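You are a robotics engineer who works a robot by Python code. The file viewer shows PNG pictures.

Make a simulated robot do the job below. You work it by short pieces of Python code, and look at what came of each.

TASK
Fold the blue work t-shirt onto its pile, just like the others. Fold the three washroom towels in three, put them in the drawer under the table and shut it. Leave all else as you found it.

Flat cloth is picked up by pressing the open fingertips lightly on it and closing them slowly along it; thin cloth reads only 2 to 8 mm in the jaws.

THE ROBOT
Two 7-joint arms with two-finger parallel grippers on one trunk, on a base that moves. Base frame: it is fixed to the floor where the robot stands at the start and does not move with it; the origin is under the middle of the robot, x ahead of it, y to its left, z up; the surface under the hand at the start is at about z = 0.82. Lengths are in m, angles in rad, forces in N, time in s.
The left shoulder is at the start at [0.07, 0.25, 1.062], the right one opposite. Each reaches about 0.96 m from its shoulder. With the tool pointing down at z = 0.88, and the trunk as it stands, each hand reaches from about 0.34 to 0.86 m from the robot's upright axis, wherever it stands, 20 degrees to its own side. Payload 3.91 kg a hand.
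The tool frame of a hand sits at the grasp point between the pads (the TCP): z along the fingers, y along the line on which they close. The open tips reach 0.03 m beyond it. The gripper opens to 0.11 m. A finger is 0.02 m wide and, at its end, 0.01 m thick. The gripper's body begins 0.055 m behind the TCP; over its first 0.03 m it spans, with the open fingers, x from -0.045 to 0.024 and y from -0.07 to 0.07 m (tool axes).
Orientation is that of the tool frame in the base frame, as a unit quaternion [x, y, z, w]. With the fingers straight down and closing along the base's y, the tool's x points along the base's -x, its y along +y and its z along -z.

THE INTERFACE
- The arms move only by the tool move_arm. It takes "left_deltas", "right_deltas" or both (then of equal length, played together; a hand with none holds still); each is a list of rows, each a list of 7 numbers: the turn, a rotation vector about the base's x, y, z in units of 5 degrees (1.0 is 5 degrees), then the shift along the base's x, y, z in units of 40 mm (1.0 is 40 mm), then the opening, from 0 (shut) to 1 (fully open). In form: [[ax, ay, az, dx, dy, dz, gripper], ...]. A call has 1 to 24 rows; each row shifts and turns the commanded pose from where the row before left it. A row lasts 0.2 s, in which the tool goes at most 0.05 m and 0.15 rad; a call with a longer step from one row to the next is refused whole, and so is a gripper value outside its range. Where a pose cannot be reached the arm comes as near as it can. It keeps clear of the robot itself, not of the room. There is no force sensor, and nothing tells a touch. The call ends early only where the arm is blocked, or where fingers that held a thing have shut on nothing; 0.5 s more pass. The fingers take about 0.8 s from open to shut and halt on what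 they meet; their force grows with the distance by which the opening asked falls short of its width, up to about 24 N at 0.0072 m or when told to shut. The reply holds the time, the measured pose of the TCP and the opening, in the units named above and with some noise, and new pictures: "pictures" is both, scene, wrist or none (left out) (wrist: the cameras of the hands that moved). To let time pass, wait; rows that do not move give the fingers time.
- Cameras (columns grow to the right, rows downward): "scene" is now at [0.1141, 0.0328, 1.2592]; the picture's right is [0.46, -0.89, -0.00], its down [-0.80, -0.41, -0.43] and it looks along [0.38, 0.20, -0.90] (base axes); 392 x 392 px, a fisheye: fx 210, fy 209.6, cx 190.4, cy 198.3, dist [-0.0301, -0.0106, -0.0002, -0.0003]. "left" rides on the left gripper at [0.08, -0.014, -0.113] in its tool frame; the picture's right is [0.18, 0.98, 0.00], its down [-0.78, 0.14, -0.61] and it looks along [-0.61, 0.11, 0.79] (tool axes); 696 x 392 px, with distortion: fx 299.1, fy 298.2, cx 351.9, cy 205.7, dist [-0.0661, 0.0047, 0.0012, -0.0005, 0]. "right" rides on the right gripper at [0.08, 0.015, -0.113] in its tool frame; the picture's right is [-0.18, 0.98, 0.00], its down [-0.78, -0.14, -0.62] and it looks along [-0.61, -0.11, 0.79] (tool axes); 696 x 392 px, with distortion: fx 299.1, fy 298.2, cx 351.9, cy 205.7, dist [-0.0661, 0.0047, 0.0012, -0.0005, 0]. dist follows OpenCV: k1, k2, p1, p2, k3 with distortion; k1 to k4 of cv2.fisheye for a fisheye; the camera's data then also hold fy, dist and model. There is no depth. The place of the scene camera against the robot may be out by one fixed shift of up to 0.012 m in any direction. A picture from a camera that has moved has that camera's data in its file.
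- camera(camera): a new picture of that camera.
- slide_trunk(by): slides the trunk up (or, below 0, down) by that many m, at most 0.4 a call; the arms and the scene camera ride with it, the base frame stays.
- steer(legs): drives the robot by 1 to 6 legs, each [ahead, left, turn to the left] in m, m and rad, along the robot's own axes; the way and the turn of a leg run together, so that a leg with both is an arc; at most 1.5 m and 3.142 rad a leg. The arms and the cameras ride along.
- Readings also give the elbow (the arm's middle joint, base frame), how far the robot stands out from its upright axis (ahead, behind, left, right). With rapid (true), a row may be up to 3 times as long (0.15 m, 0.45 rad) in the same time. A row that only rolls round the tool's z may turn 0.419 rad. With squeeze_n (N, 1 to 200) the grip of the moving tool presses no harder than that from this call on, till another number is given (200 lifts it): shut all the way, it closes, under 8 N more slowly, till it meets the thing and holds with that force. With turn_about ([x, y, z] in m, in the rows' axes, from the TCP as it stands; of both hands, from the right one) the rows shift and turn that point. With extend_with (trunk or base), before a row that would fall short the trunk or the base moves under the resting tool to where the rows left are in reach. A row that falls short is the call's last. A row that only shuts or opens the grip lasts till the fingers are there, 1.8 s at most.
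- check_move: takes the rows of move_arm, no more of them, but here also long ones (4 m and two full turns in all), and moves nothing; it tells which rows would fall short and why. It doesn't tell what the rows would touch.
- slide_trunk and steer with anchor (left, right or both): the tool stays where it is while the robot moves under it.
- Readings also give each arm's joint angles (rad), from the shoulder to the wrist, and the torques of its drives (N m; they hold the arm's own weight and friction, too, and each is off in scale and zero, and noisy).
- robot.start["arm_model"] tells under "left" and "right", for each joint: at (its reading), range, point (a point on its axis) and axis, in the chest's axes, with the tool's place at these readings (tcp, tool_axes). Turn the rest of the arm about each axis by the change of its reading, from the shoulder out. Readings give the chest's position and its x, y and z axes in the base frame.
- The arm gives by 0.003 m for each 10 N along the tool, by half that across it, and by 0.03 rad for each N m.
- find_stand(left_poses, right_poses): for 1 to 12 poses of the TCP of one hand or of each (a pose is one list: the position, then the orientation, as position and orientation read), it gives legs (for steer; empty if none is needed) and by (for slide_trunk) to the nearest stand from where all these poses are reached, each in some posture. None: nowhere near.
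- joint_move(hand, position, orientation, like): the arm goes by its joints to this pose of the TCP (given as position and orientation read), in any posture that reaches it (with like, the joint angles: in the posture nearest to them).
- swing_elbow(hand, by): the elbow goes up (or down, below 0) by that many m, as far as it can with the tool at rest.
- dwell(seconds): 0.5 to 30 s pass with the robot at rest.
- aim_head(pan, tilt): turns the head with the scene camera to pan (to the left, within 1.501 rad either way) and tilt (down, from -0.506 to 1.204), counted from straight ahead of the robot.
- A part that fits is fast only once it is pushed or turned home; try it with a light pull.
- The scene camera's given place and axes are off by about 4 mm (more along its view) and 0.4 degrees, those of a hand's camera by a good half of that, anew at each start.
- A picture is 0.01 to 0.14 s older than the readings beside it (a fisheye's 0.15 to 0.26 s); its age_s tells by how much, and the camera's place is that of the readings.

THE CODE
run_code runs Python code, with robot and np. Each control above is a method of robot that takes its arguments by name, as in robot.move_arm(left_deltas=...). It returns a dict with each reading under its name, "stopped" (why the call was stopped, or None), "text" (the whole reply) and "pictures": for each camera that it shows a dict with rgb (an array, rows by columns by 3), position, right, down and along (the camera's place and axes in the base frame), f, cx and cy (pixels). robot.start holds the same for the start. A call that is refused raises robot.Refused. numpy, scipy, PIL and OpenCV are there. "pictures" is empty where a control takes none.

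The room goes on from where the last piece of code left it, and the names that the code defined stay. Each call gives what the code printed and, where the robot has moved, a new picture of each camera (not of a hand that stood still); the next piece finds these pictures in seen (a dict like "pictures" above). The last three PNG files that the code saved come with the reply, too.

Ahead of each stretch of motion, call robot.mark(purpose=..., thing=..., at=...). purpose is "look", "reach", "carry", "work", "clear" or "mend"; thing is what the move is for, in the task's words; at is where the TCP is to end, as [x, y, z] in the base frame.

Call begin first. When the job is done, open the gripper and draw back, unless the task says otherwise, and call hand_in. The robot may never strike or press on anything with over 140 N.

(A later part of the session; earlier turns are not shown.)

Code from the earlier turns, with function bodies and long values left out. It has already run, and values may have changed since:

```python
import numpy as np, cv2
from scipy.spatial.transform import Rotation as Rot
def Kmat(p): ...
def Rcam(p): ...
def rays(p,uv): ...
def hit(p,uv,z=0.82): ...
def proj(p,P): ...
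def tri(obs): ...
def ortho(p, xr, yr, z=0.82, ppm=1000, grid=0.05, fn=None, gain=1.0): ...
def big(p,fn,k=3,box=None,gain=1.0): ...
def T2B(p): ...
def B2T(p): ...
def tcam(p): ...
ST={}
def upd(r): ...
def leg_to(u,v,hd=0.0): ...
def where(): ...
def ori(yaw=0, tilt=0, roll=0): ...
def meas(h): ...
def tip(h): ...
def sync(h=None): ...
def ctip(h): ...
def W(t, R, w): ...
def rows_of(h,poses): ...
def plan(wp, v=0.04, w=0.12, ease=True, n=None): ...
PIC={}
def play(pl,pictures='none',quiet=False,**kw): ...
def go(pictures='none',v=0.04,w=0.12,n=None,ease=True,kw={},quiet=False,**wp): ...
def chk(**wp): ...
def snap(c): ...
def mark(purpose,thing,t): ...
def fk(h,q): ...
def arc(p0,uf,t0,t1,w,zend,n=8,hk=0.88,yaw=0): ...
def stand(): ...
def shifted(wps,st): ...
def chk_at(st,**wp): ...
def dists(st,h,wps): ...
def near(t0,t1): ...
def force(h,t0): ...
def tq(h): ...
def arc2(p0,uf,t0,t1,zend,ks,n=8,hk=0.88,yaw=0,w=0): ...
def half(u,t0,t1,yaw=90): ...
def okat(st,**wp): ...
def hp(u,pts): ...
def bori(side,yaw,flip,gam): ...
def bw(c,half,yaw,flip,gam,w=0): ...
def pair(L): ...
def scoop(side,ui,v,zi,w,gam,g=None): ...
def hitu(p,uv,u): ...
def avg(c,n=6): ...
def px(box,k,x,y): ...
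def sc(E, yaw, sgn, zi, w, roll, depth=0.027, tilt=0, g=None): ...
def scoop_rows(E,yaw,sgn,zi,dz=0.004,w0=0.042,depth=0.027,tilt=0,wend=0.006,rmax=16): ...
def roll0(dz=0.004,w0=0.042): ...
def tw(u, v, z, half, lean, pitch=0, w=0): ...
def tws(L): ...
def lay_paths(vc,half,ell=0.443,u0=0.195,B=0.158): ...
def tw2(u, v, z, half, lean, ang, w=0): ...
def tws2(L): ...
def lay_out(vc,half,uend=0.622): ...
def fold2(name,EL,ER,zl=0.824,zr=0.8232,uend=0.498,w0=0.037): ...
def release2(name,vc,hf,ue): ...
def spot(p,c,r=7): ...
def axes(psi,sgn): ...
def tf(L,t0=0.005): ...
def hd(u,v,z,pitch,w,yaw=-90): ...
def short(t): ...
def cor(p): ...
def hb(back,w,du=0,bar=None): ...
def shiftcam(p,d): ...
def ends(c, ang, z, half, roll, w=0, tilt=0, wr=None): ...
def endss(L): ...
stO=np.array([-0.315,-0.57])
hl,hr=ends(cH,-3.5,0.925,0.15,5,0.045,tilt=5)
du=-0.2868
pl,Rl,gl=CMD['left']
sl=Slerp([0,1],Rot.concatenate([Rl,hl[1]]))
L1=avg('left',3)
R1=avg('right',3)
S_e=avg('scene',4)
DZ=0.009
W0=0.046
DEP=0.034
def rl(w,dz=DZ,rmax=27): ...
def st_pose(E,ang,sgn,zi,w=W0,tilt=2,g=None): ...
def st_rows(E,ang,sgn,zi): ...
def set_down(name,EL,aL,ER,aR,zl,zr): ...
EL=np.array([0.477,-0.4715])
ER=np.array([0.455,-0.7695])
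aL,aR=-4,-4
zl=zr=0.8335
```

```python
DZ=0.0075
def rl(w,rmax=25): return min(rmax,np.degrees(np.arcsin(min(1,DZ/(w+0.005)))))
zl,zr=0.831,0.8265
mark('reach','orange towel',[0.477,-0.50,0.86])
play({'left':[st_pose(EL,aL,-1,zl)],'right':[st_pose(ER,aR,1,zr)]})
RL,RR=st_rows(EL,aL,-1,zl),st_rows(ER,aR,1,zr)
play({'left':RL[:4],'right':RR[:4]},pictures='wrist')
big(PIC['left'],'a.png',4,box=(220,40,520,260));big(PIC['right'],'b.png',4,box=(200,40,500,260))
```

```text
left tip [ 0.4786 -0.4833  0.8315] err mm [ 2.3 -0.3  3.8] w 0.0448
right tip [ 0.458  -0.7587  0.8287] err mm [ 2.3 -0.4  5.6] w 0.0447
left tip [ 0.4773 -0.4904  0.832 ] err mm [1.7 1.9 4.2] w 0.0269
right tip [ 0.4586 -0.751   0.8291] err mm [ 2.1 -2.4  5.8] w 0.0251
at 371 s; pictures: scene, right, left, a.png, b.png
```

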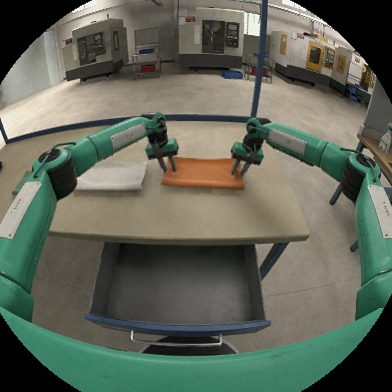

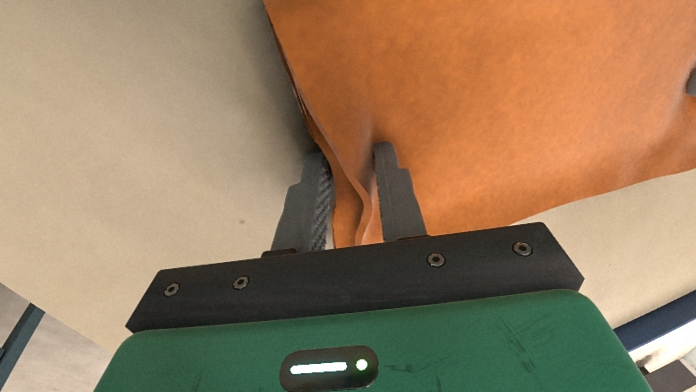

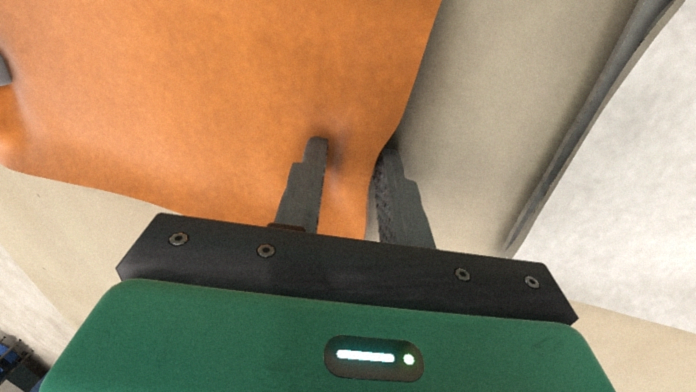

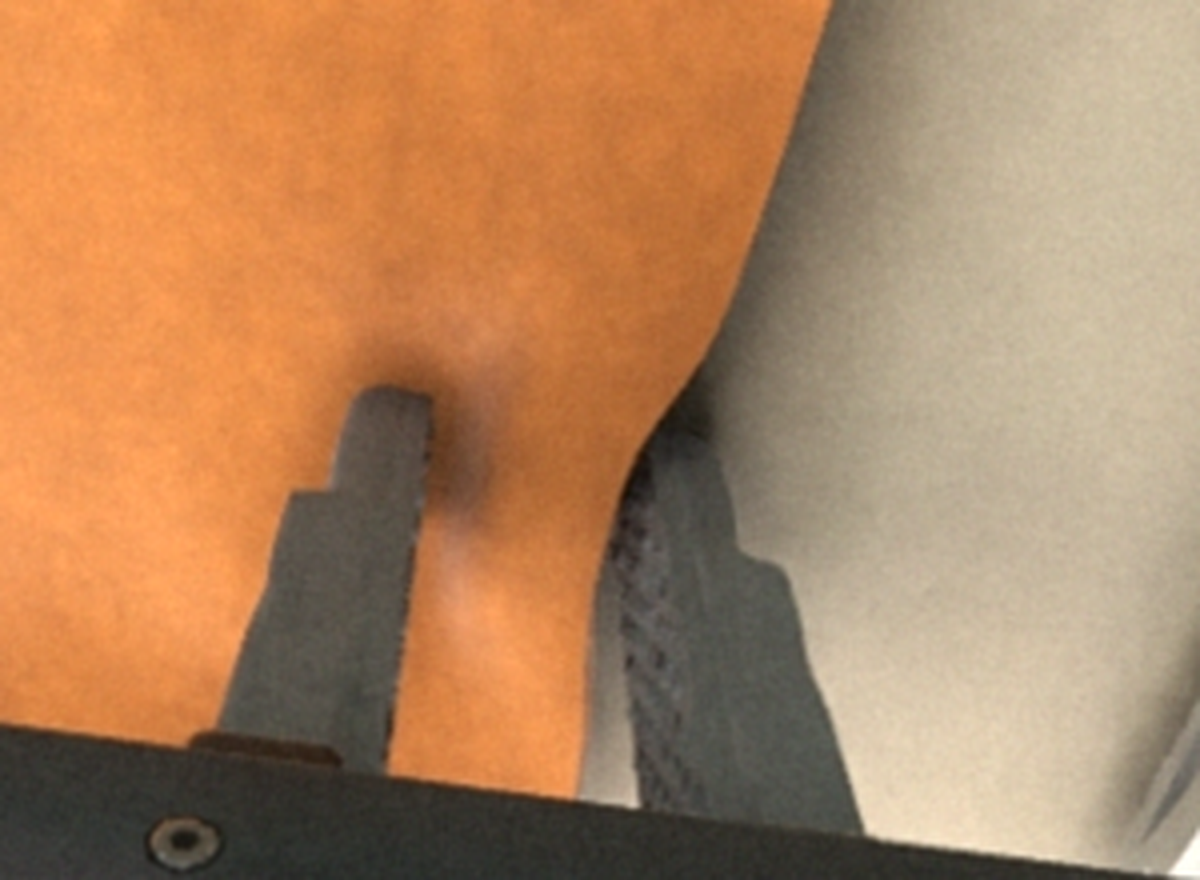

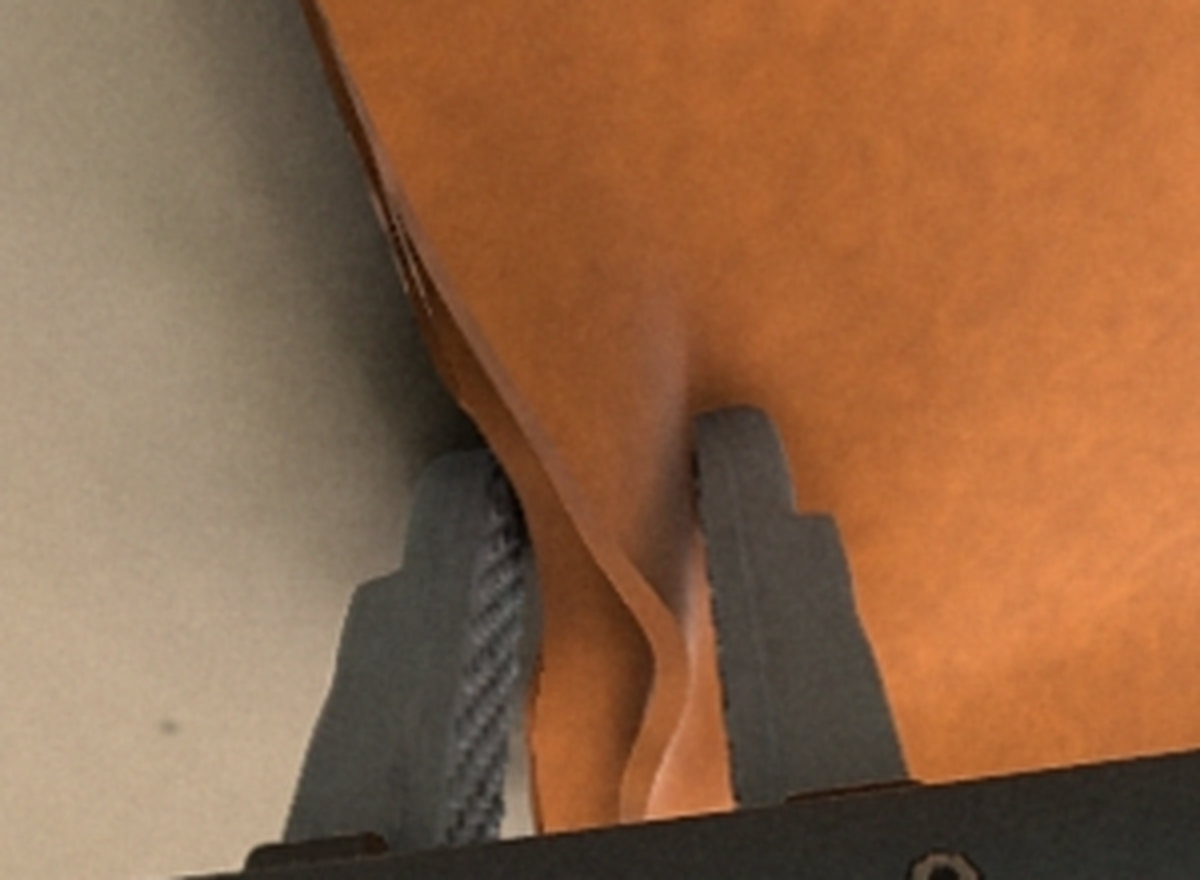

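```python
play({'left':RL[4:],'right':RR[4:]},pictures='wrist')
big(PIC['left'],'a.png',4,box=(220,40,520,260));big(PIC['right'],'b.png',4,box=(200,40,500,260))
tl,tr=ctip('left'),ctip('right'); c0=(tl+tr)/2; hf0=np.linalg.norm((tl-tr)[:2])/2; ang0=np.degrees(np.arctan2(-(tl-tr)[0],(tl-tr)[1])); print(c0,hf0,ang0)
if min(ST['left_grip_width'],ST['right_grip_width'])>0.005:
    mark('carry','orange towel',[0.05,-0.532+hf0,0.69])
    go(**endss([(c0,ang0,0.86,hf0+0.002,25,0,2),(c0+np.array([-0.025,0.005,0]),ang0,0.915,hf0+0.003,24,0,2)]),v=0.025,pictures='both')
    Sx=avg('scene',3); big(Sx,'c.png',7,box=(120,100,290,220),gain=1.2)
```

```text
left tip [ 0.4768 -0.4978  0.8332] err mm [1.8 2.  4.9] w 0.0125
right tip [ 0.4586 -0.7478  0.8307] err mm [ 1.7 -6.3  7. ] w 0.0143
[ 0.466      -0.6205      0.82621429] 0.12084360086495122 -4.274755603760421
left tip [ 0.4523 -0.4926  0.9137] err mm [ 2.1 -0.6 -1.3] w 0.0123
right tip [ 0.4349 -0.7393  0.9129] err mm [ 3.2 -0.4 -2.1] w 0.0139
at 374 s; pictures: scene, right, left, a.png, b.png, c.png
```

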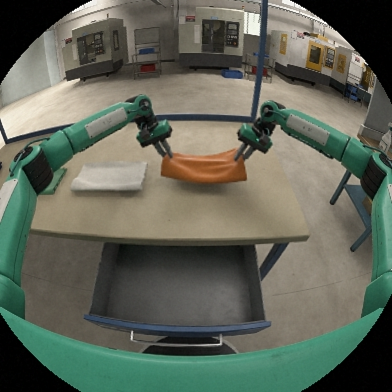

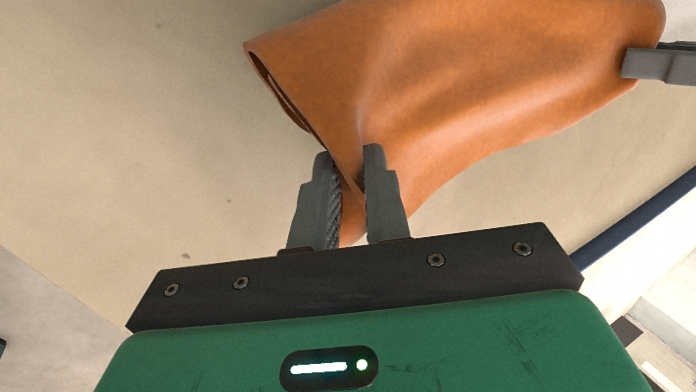

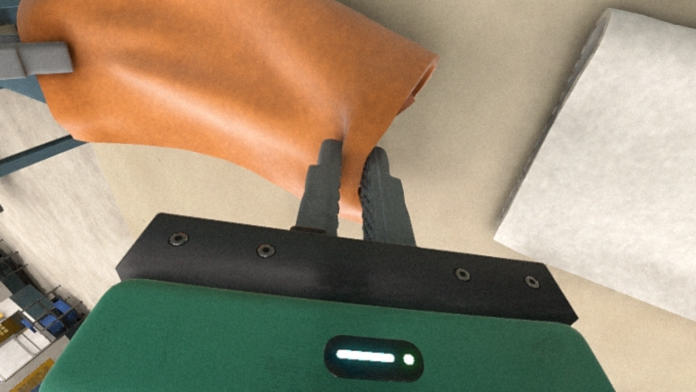

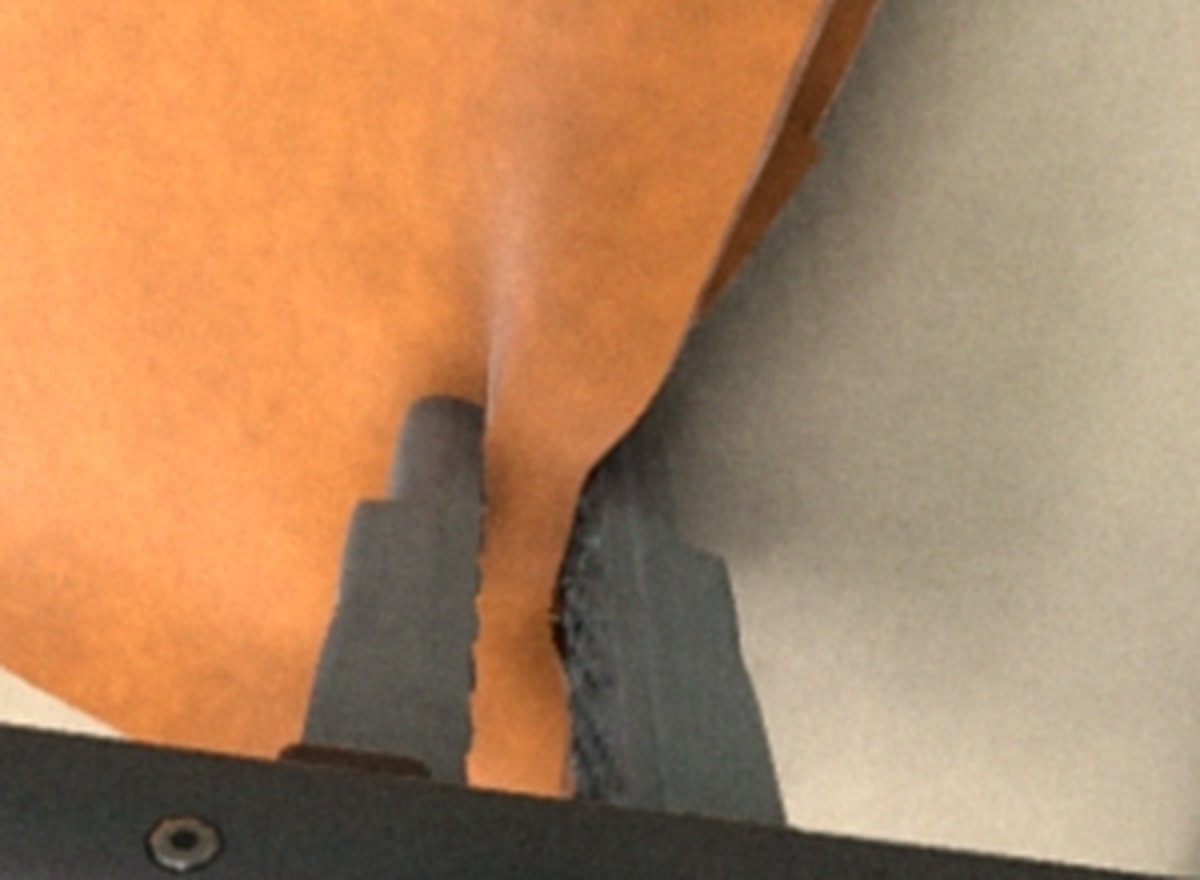

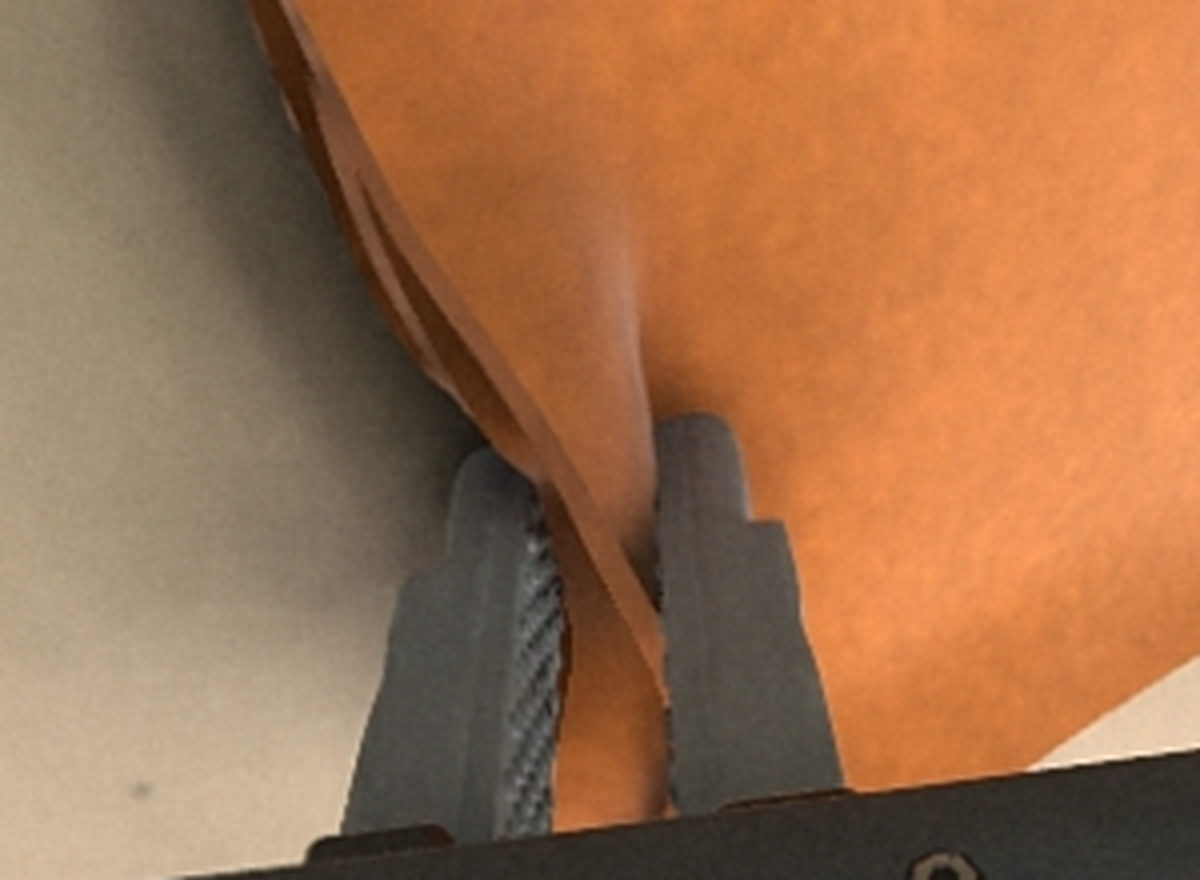

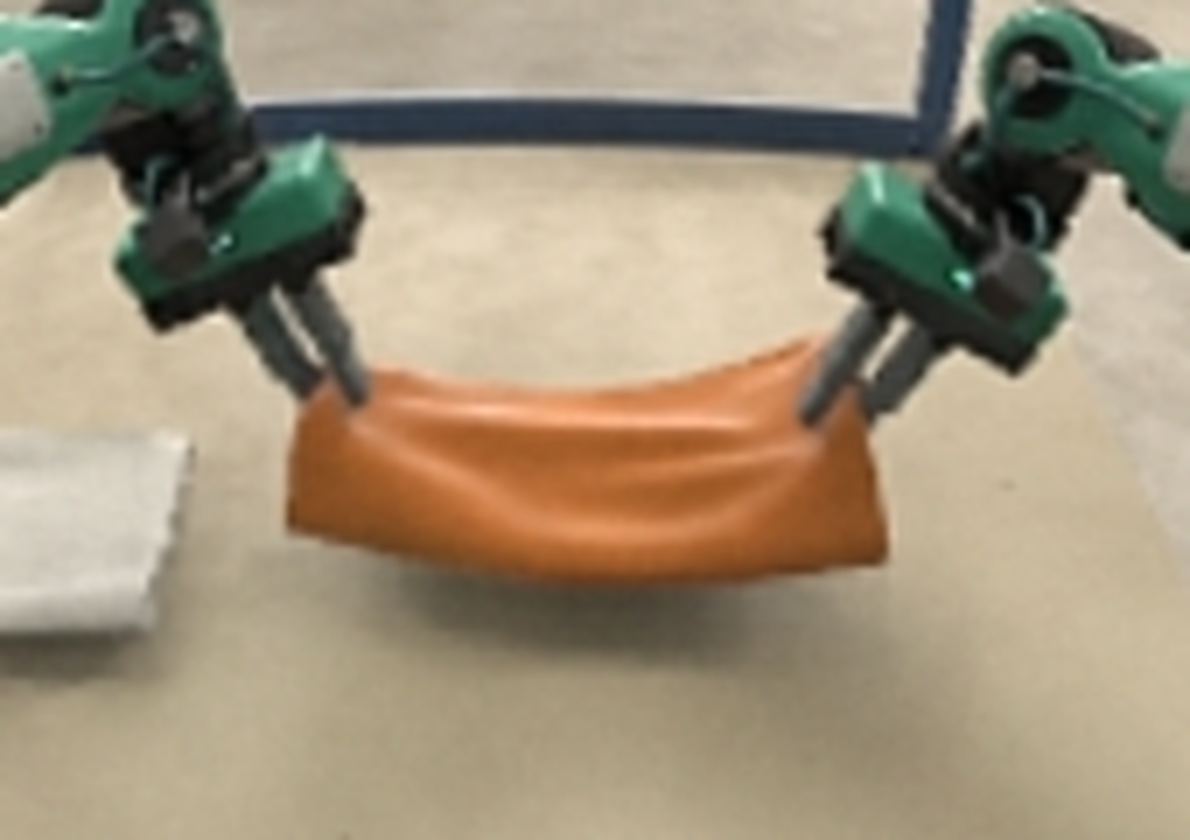

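```python
print(tri([(PIC['left'],(437,57)),(cor(Sx),(120+290/7-.5,100+525/7-.5))]))
print(tri([(PIC['right'],(244,42)),(cor(Sx),(120+887/7-.5,100+558/7-.5))]))
cD=np.array([0.056,-0.532]); h1=hf0+0.003
L=[((0.30,-0.585),-3,0.925,h1,22,0,2),((0.13,-0.545),-1,0.915,h1,18,0,1),(cD,0,0.86,h1,16,0,0),(cD,0,0.73,h1,14,0,0)]
r=chk(**endss(L+[(cD,0,0.655,h1,12,0,0)]))
if 'every row' in r['text']:
    go(**endss(L),v=0.036,pictures='both')
    Sx=avg('scene',3); big(Sx,'a.png',5,box=(80,200,290,350),gain=1.4); big(PIC['left'],'b.png',2,gain=1.2);big(PIC['right'],'c.png',2,gain=1.2)
```

```text
(array([ 0.39828021, -0.46832997,  0.88061508]), [0.0009565029923385115, 0.000956502992338617])
(array([ 0.3678805 , -0.76385253,  0.88772375]), [0.001514546886690165, 0.0015145468866897994])
every row is in reach
left tip [ 0.0585 -0.409   0.7286] err mm [ 2.6 -0.9 -1.4] w 0.0122
right tip [ 0.0576 -0.6558  0.7287] err mm [ 1.5  0.1 -1.3] w 0.0141
at 379 s; pictures: scene, right, left, a.png, b.png, c.png
```

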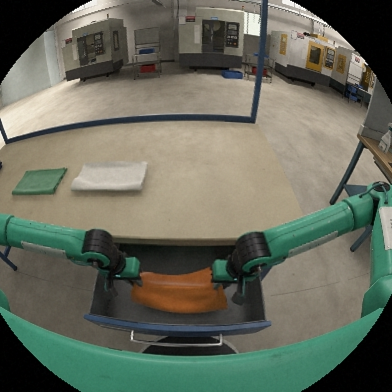

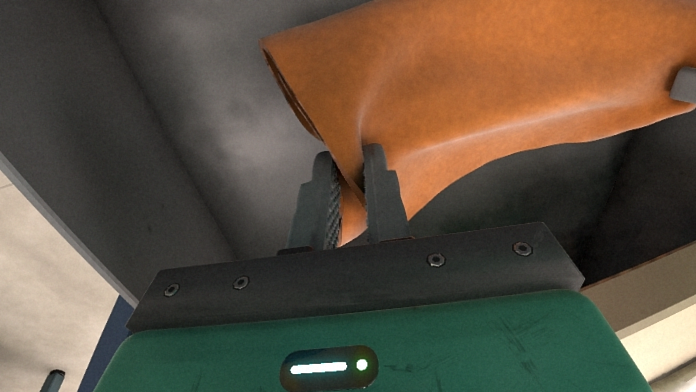

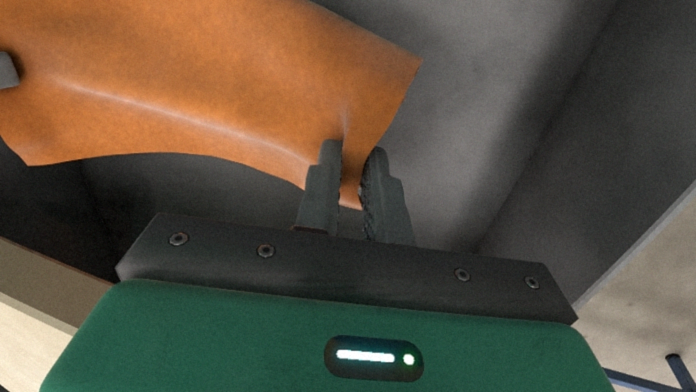

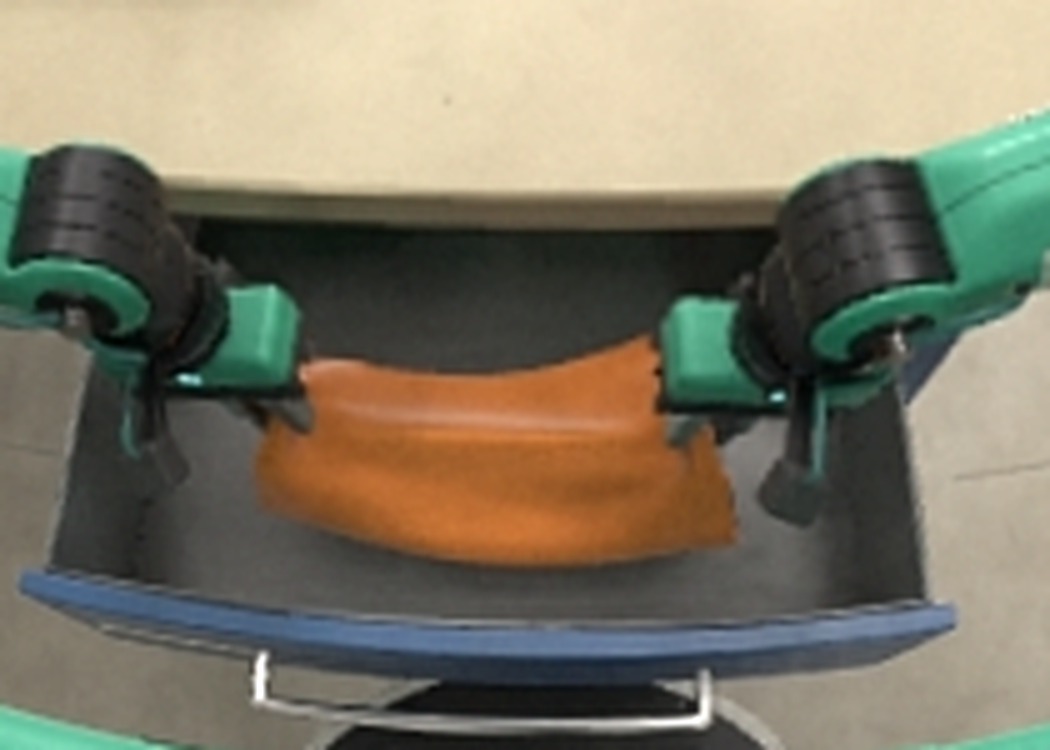

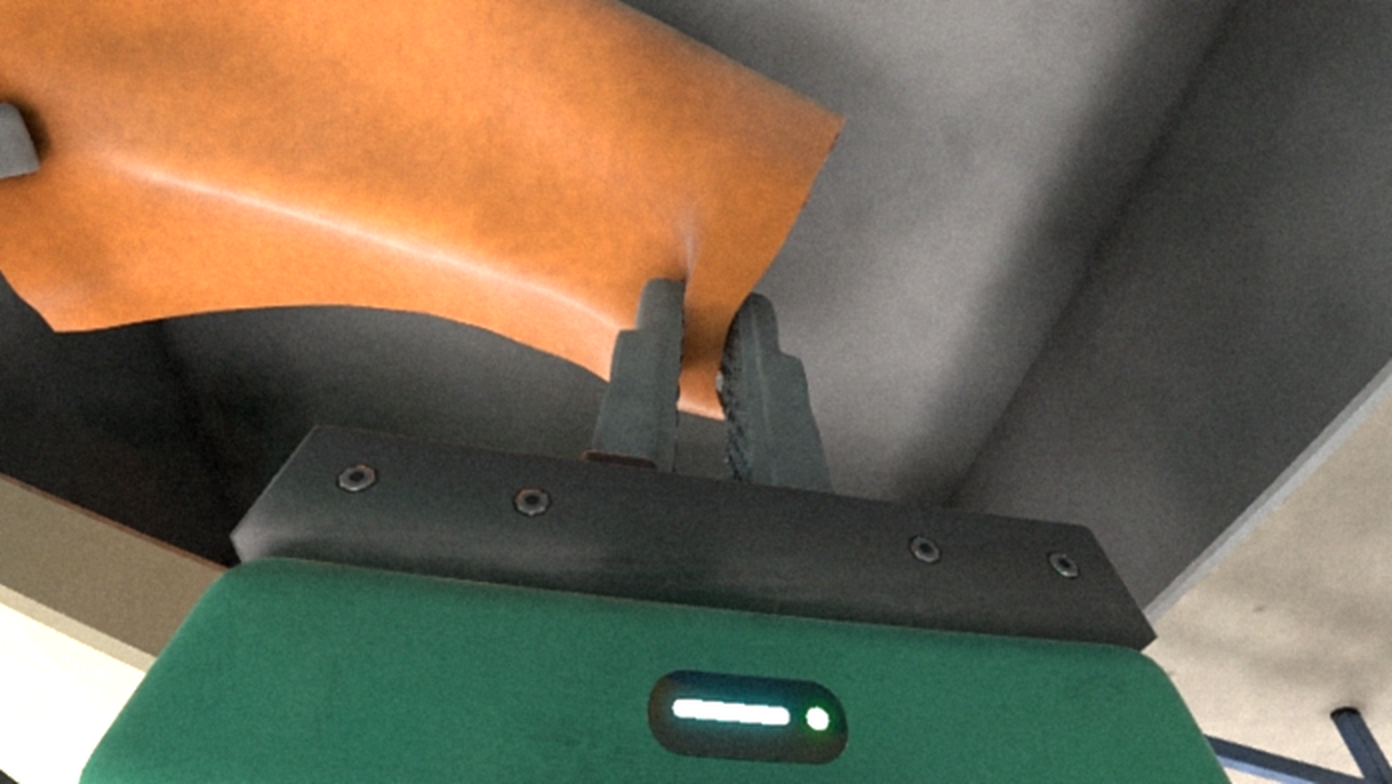

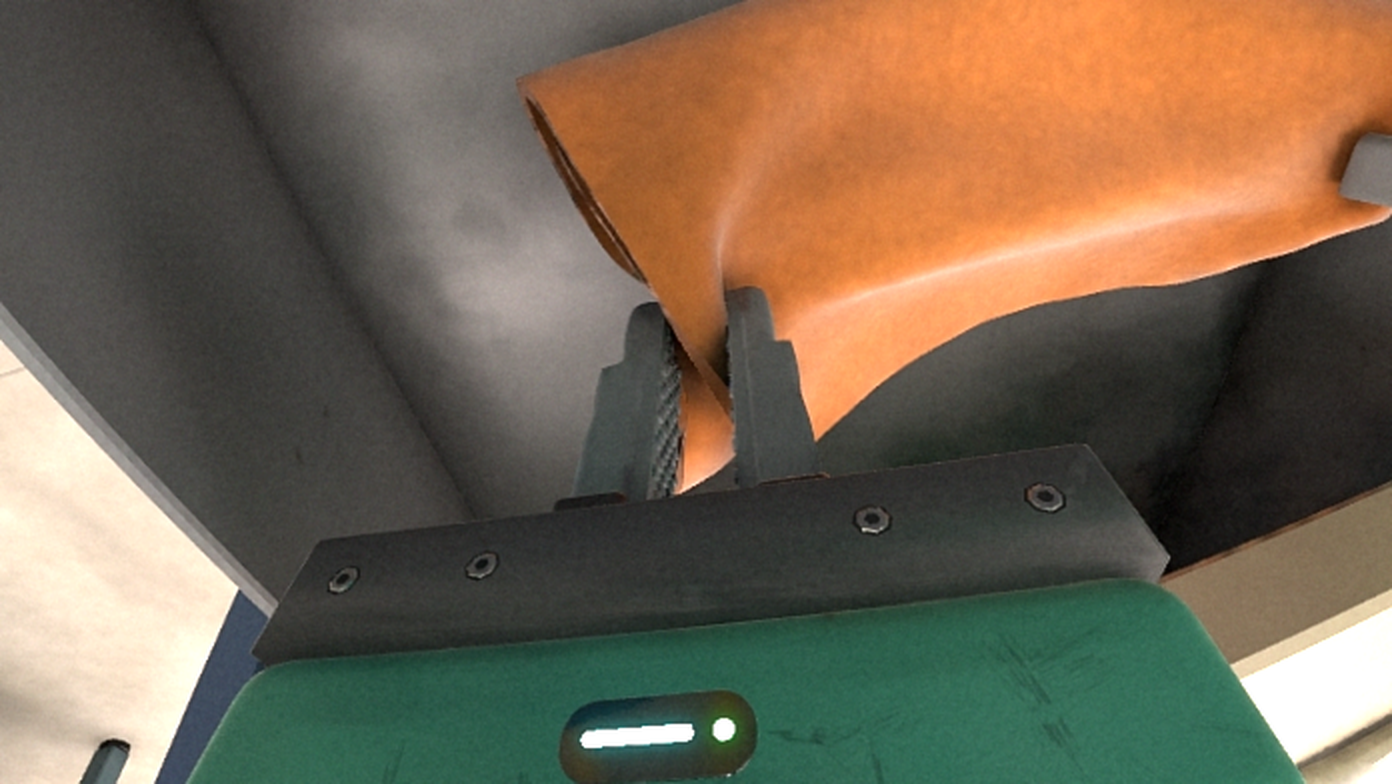

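```python
L=[((0.066,-0.532),0,0.695,h1,14,0,0),((0.058,-0.532),0,0.67,h1,14,0,0),((0.046,-0.532),0,0.652,h1-0.001,14,0,0)]
go(**endss(L),v=0.018,pictures='both')
Sx=avg('scene',3); big(Sx,'a.png',5,box=(80,200,290,350),gain=1.4); big(PIC['left'],'b.png',2,gain=1.2);big(PIC['right'],'c.png',2,gain=1.2)
```

```text
left tip [ 0.0476 -0.41    0.6513] err mm [ 1.6 -0.9 -0.7] w 0.0122
right tip [ 0.0482 -0.6558  0.6503] err mm [ 2.2 -0.9 -1.7] w 0.0141
at 381 s; pictures: scene, right, left, a.png, b.png, c.png
```

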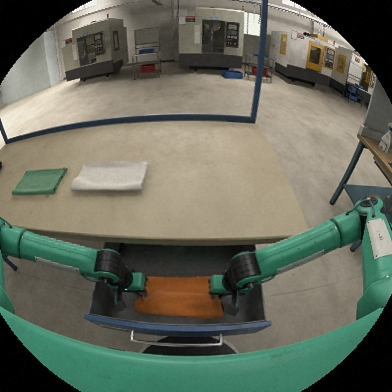

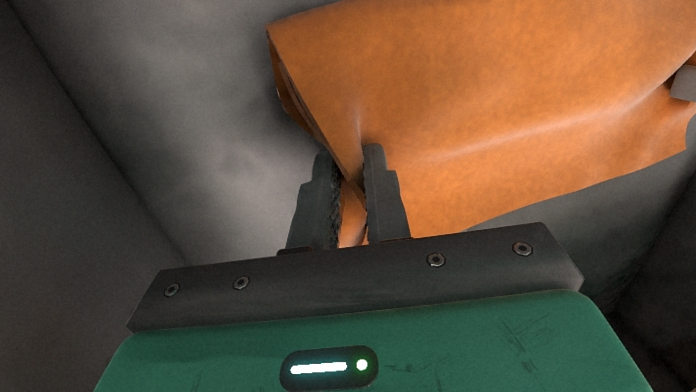

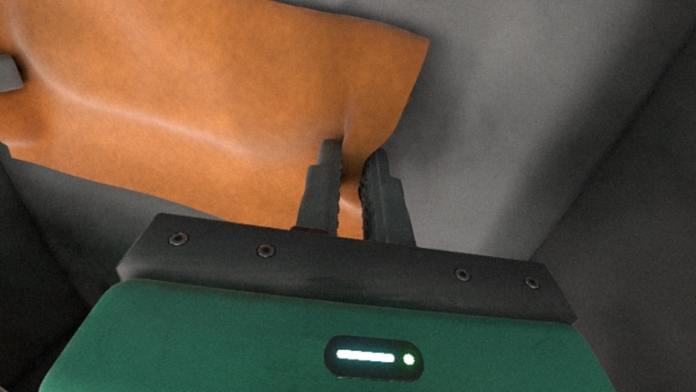

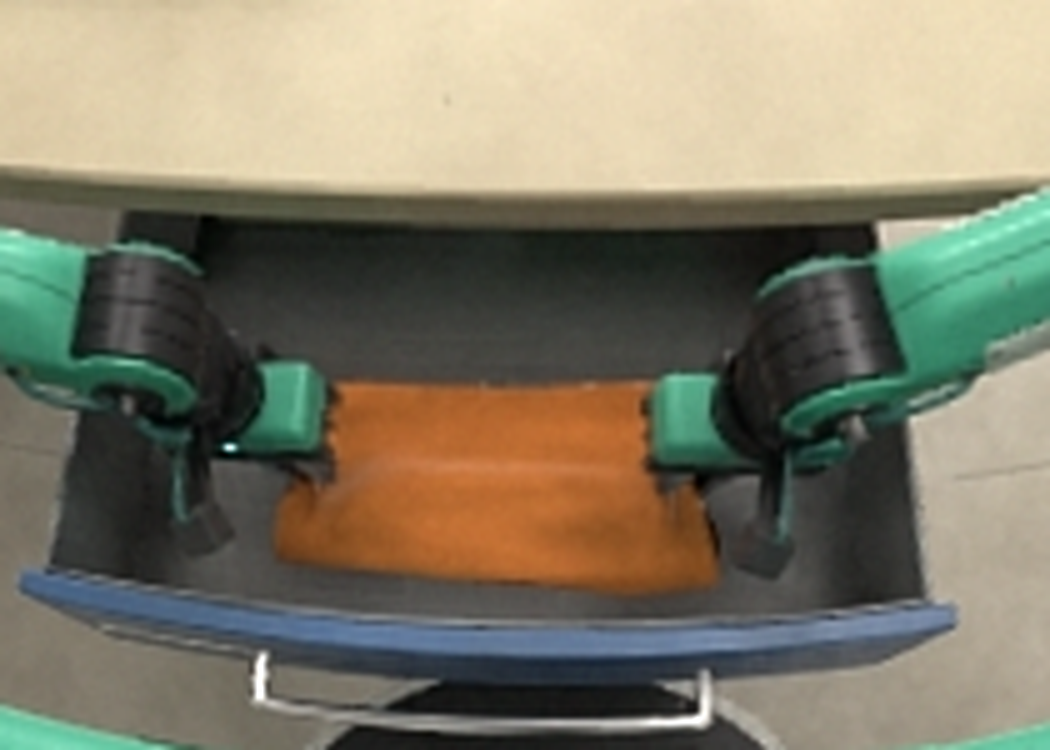

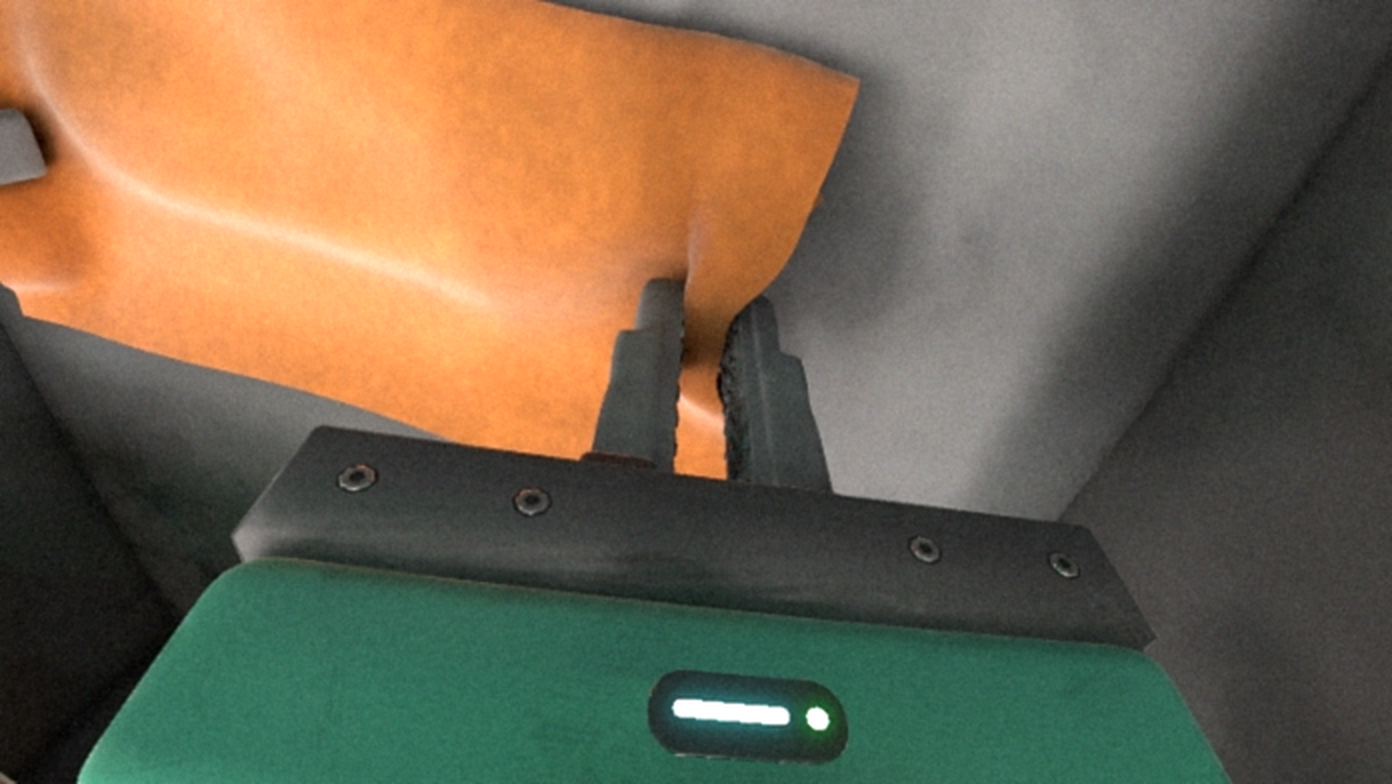

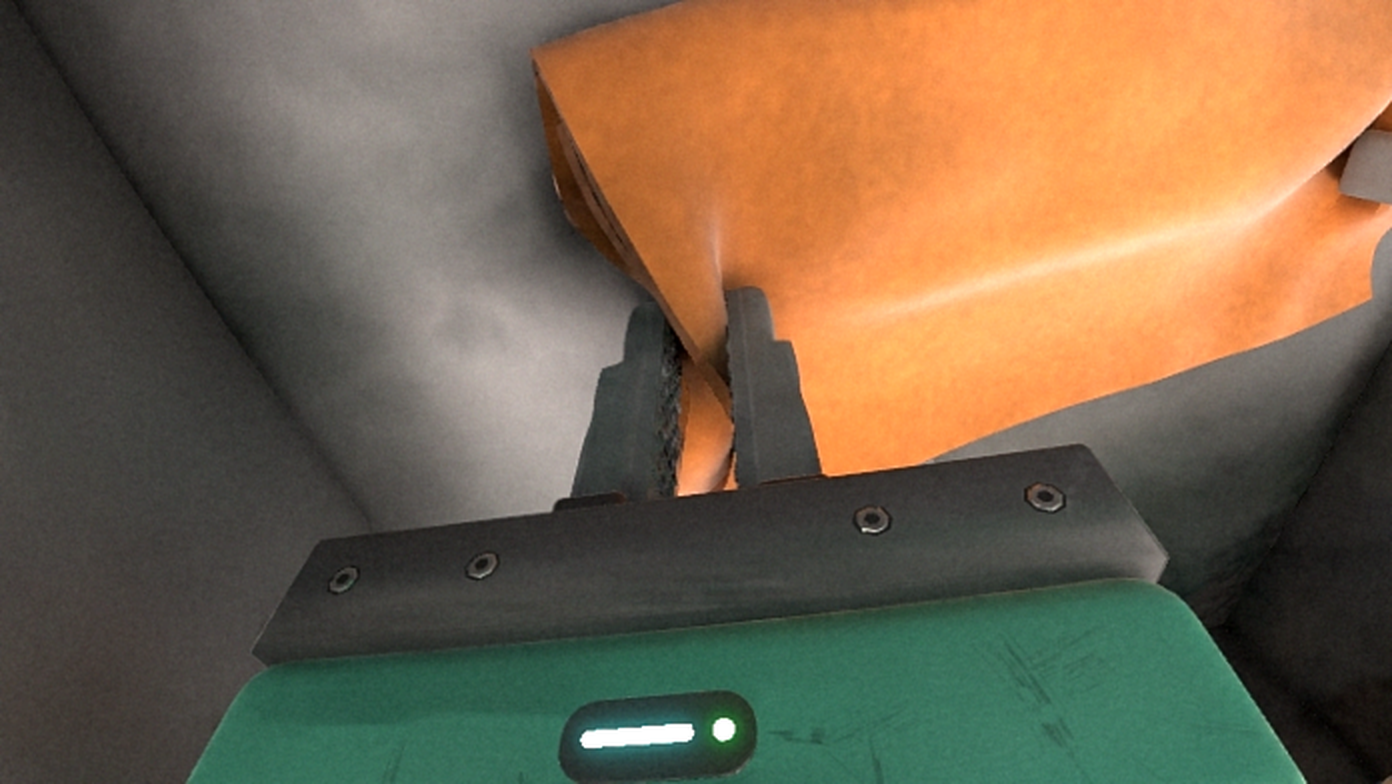

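```python
def let_go(name,c,z,h):
    mark('clear',name,[c[0]+0.04,c[1]+0.15,0.94])
    go(**endss([(c,0,z,h+0.006,12,0.026,0),(c,0,z+0.001,h+0.014,10,0.042,0)]),n=3,ease=False,quiet=True)
    go(**endss([(c,0,z+0.045,h+0.017,7,0.044,0),(c,0,0.80,h+0.022,6,0.045,0)]),v=0.028,pictures='both')
go(**endss([((0.06,-0.532),0,0.651,h1-0.001,14,0,0)]),n=2,quiet=True)
let_go('orange towel',(0.06,-0.532),0.651,h1-0.001)
Sx=avg('scene',4); big(Sx,'a.png',5,box=(80,200,290,350),gain=1.4); big(PIC['left'],'b.png',2,gain=1.2);big(PIC['right'],'c.png',2,gain=1.2)
```

```text
left tip [ 0.0624 -0.3884  0.7994] err mm [ 2.5 -1.1 -0.6] w 0.0452
right tip [ 0.0625 -0.6771  0.7981] err mm [ 2.6 -0.4 -1.9] w 0.0451
at 385 s; pictures: scene, right, left, a.png, b.png, c.png
```

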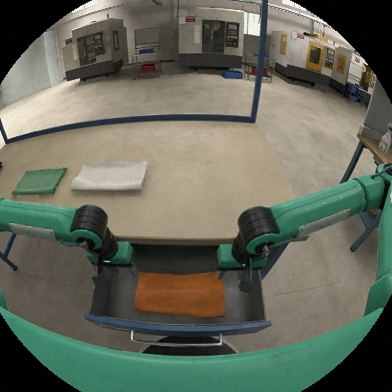

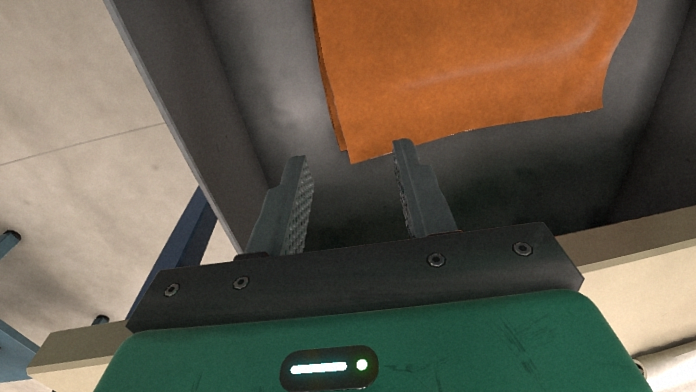

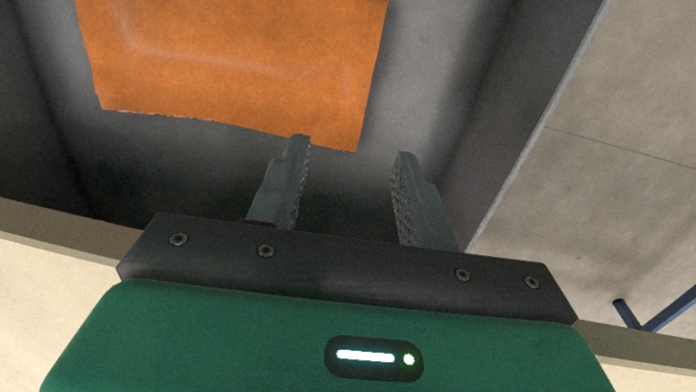

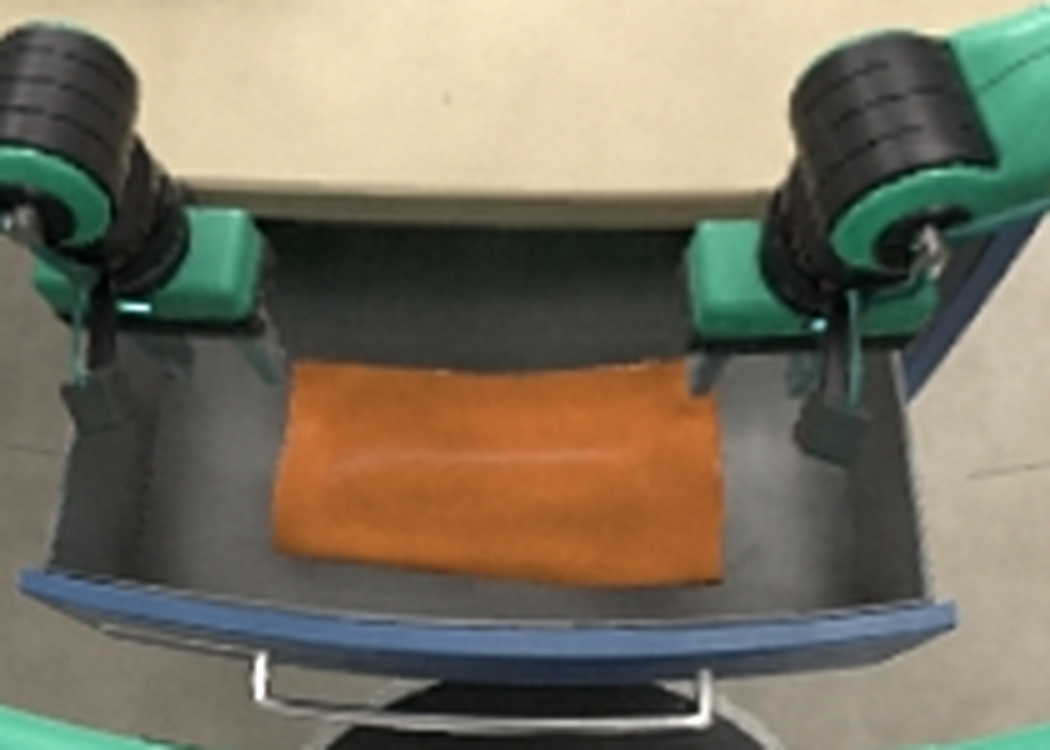

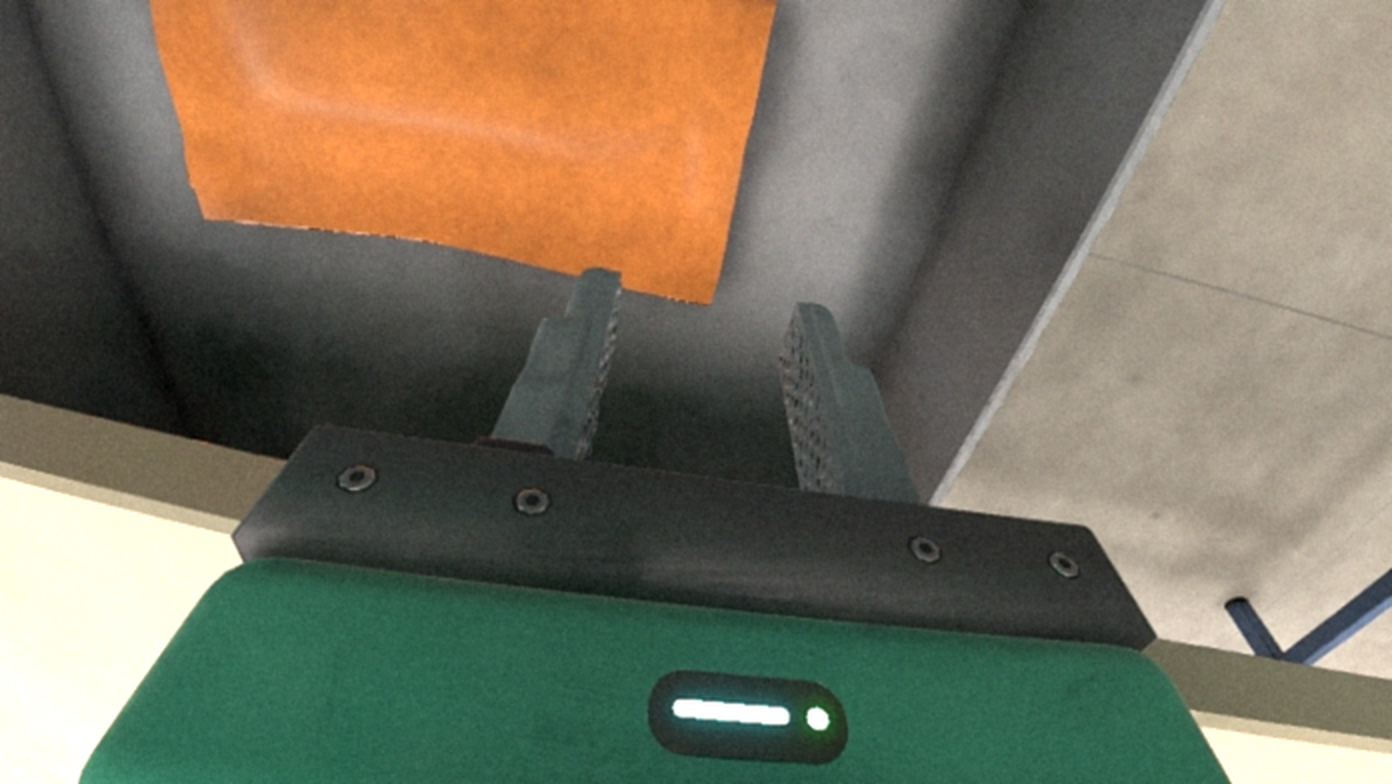

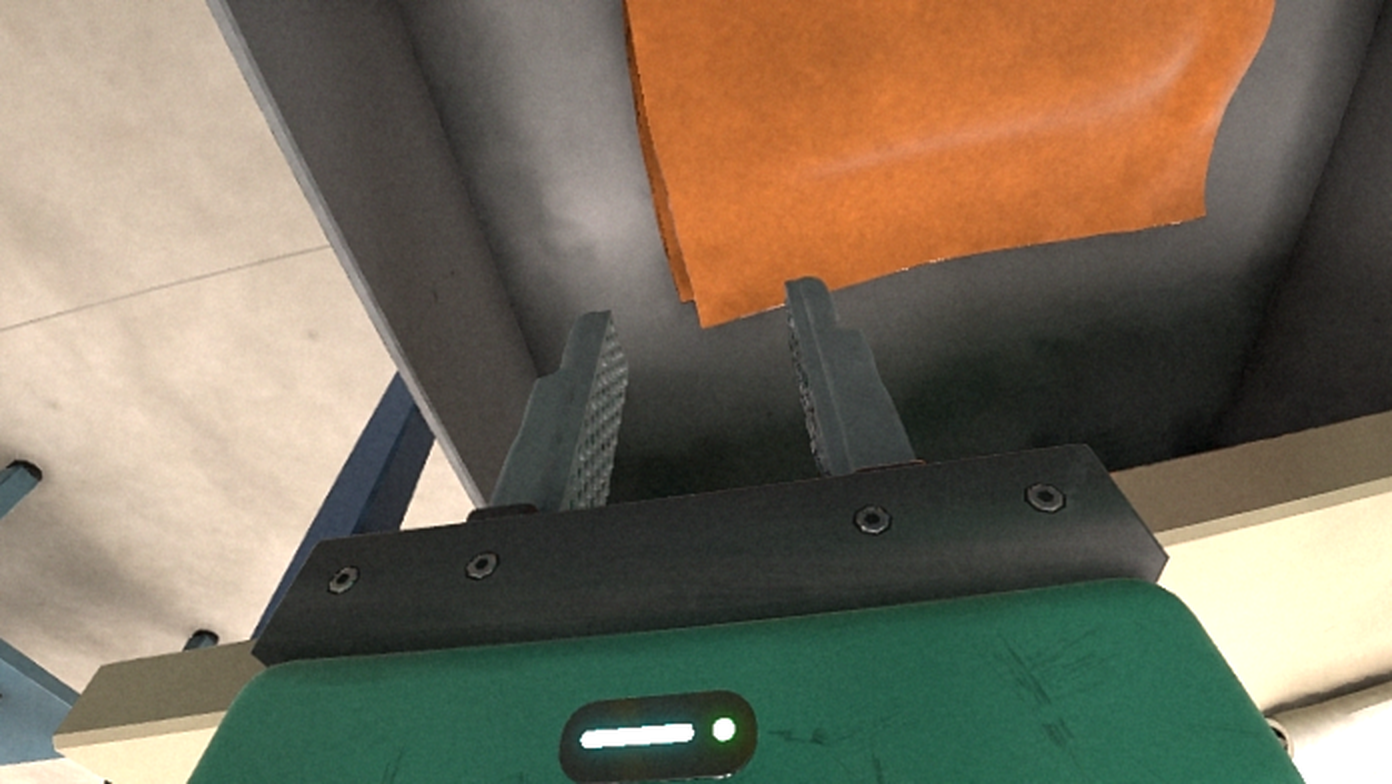

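```python
ortho(cor(Sx),(-0.1,0.25),(-0.82,-0.25),z=0.655,ppm=1600,fn='a.png',gain=1.4)
ortho(cor(Sx),(0.28,0.62),(-0.45,0.35),z=0.835,ppm=1200,fn='b.png',gain=1.1)
cW=(0.4465,-0.247)
seq=[(cW,0,0.92,0.15,5,0.04,2),(cW,0,0.825,0.14,10,0.04,2),(cW,0,0.83,0.122,25,0,2),(cW,0,0.92,0.124,24,0,2),((0.27,-0.42),0,0.93,0.124,20),(cD,0,0.88,0.124,16),(cD,0,0.76,0.124,14),(cD,0,0.67,0.124,14),(cD,0,0.67,0.14,10,0.04),(cD,0,0.9,0.15,5,0.04)]
for st in [(-0.315,-0.39,0,1.12),(-0.315,-0.36,0,1.12),(-0.315,-0.42,0,1.12),(-0.315,-0.45,0,1.12)]:
    print(st,okat(np.array(st),**endss([((0.1,st[1]),0,0.92,0.15,5,0.04,2)]+seq))[:500])
```

```text
(-0.315, -0.39, 0, 1.12) every row is in reach
(-0.315, -0.36, 0, 1.12) every row is in reach
(-0.315, -0.42, 0, 1.12) every row is in reach
(-0.315, -0.45, 0, 1.12) every row is in reach
at 385 s; pictures: scene, a.png, b.png
```

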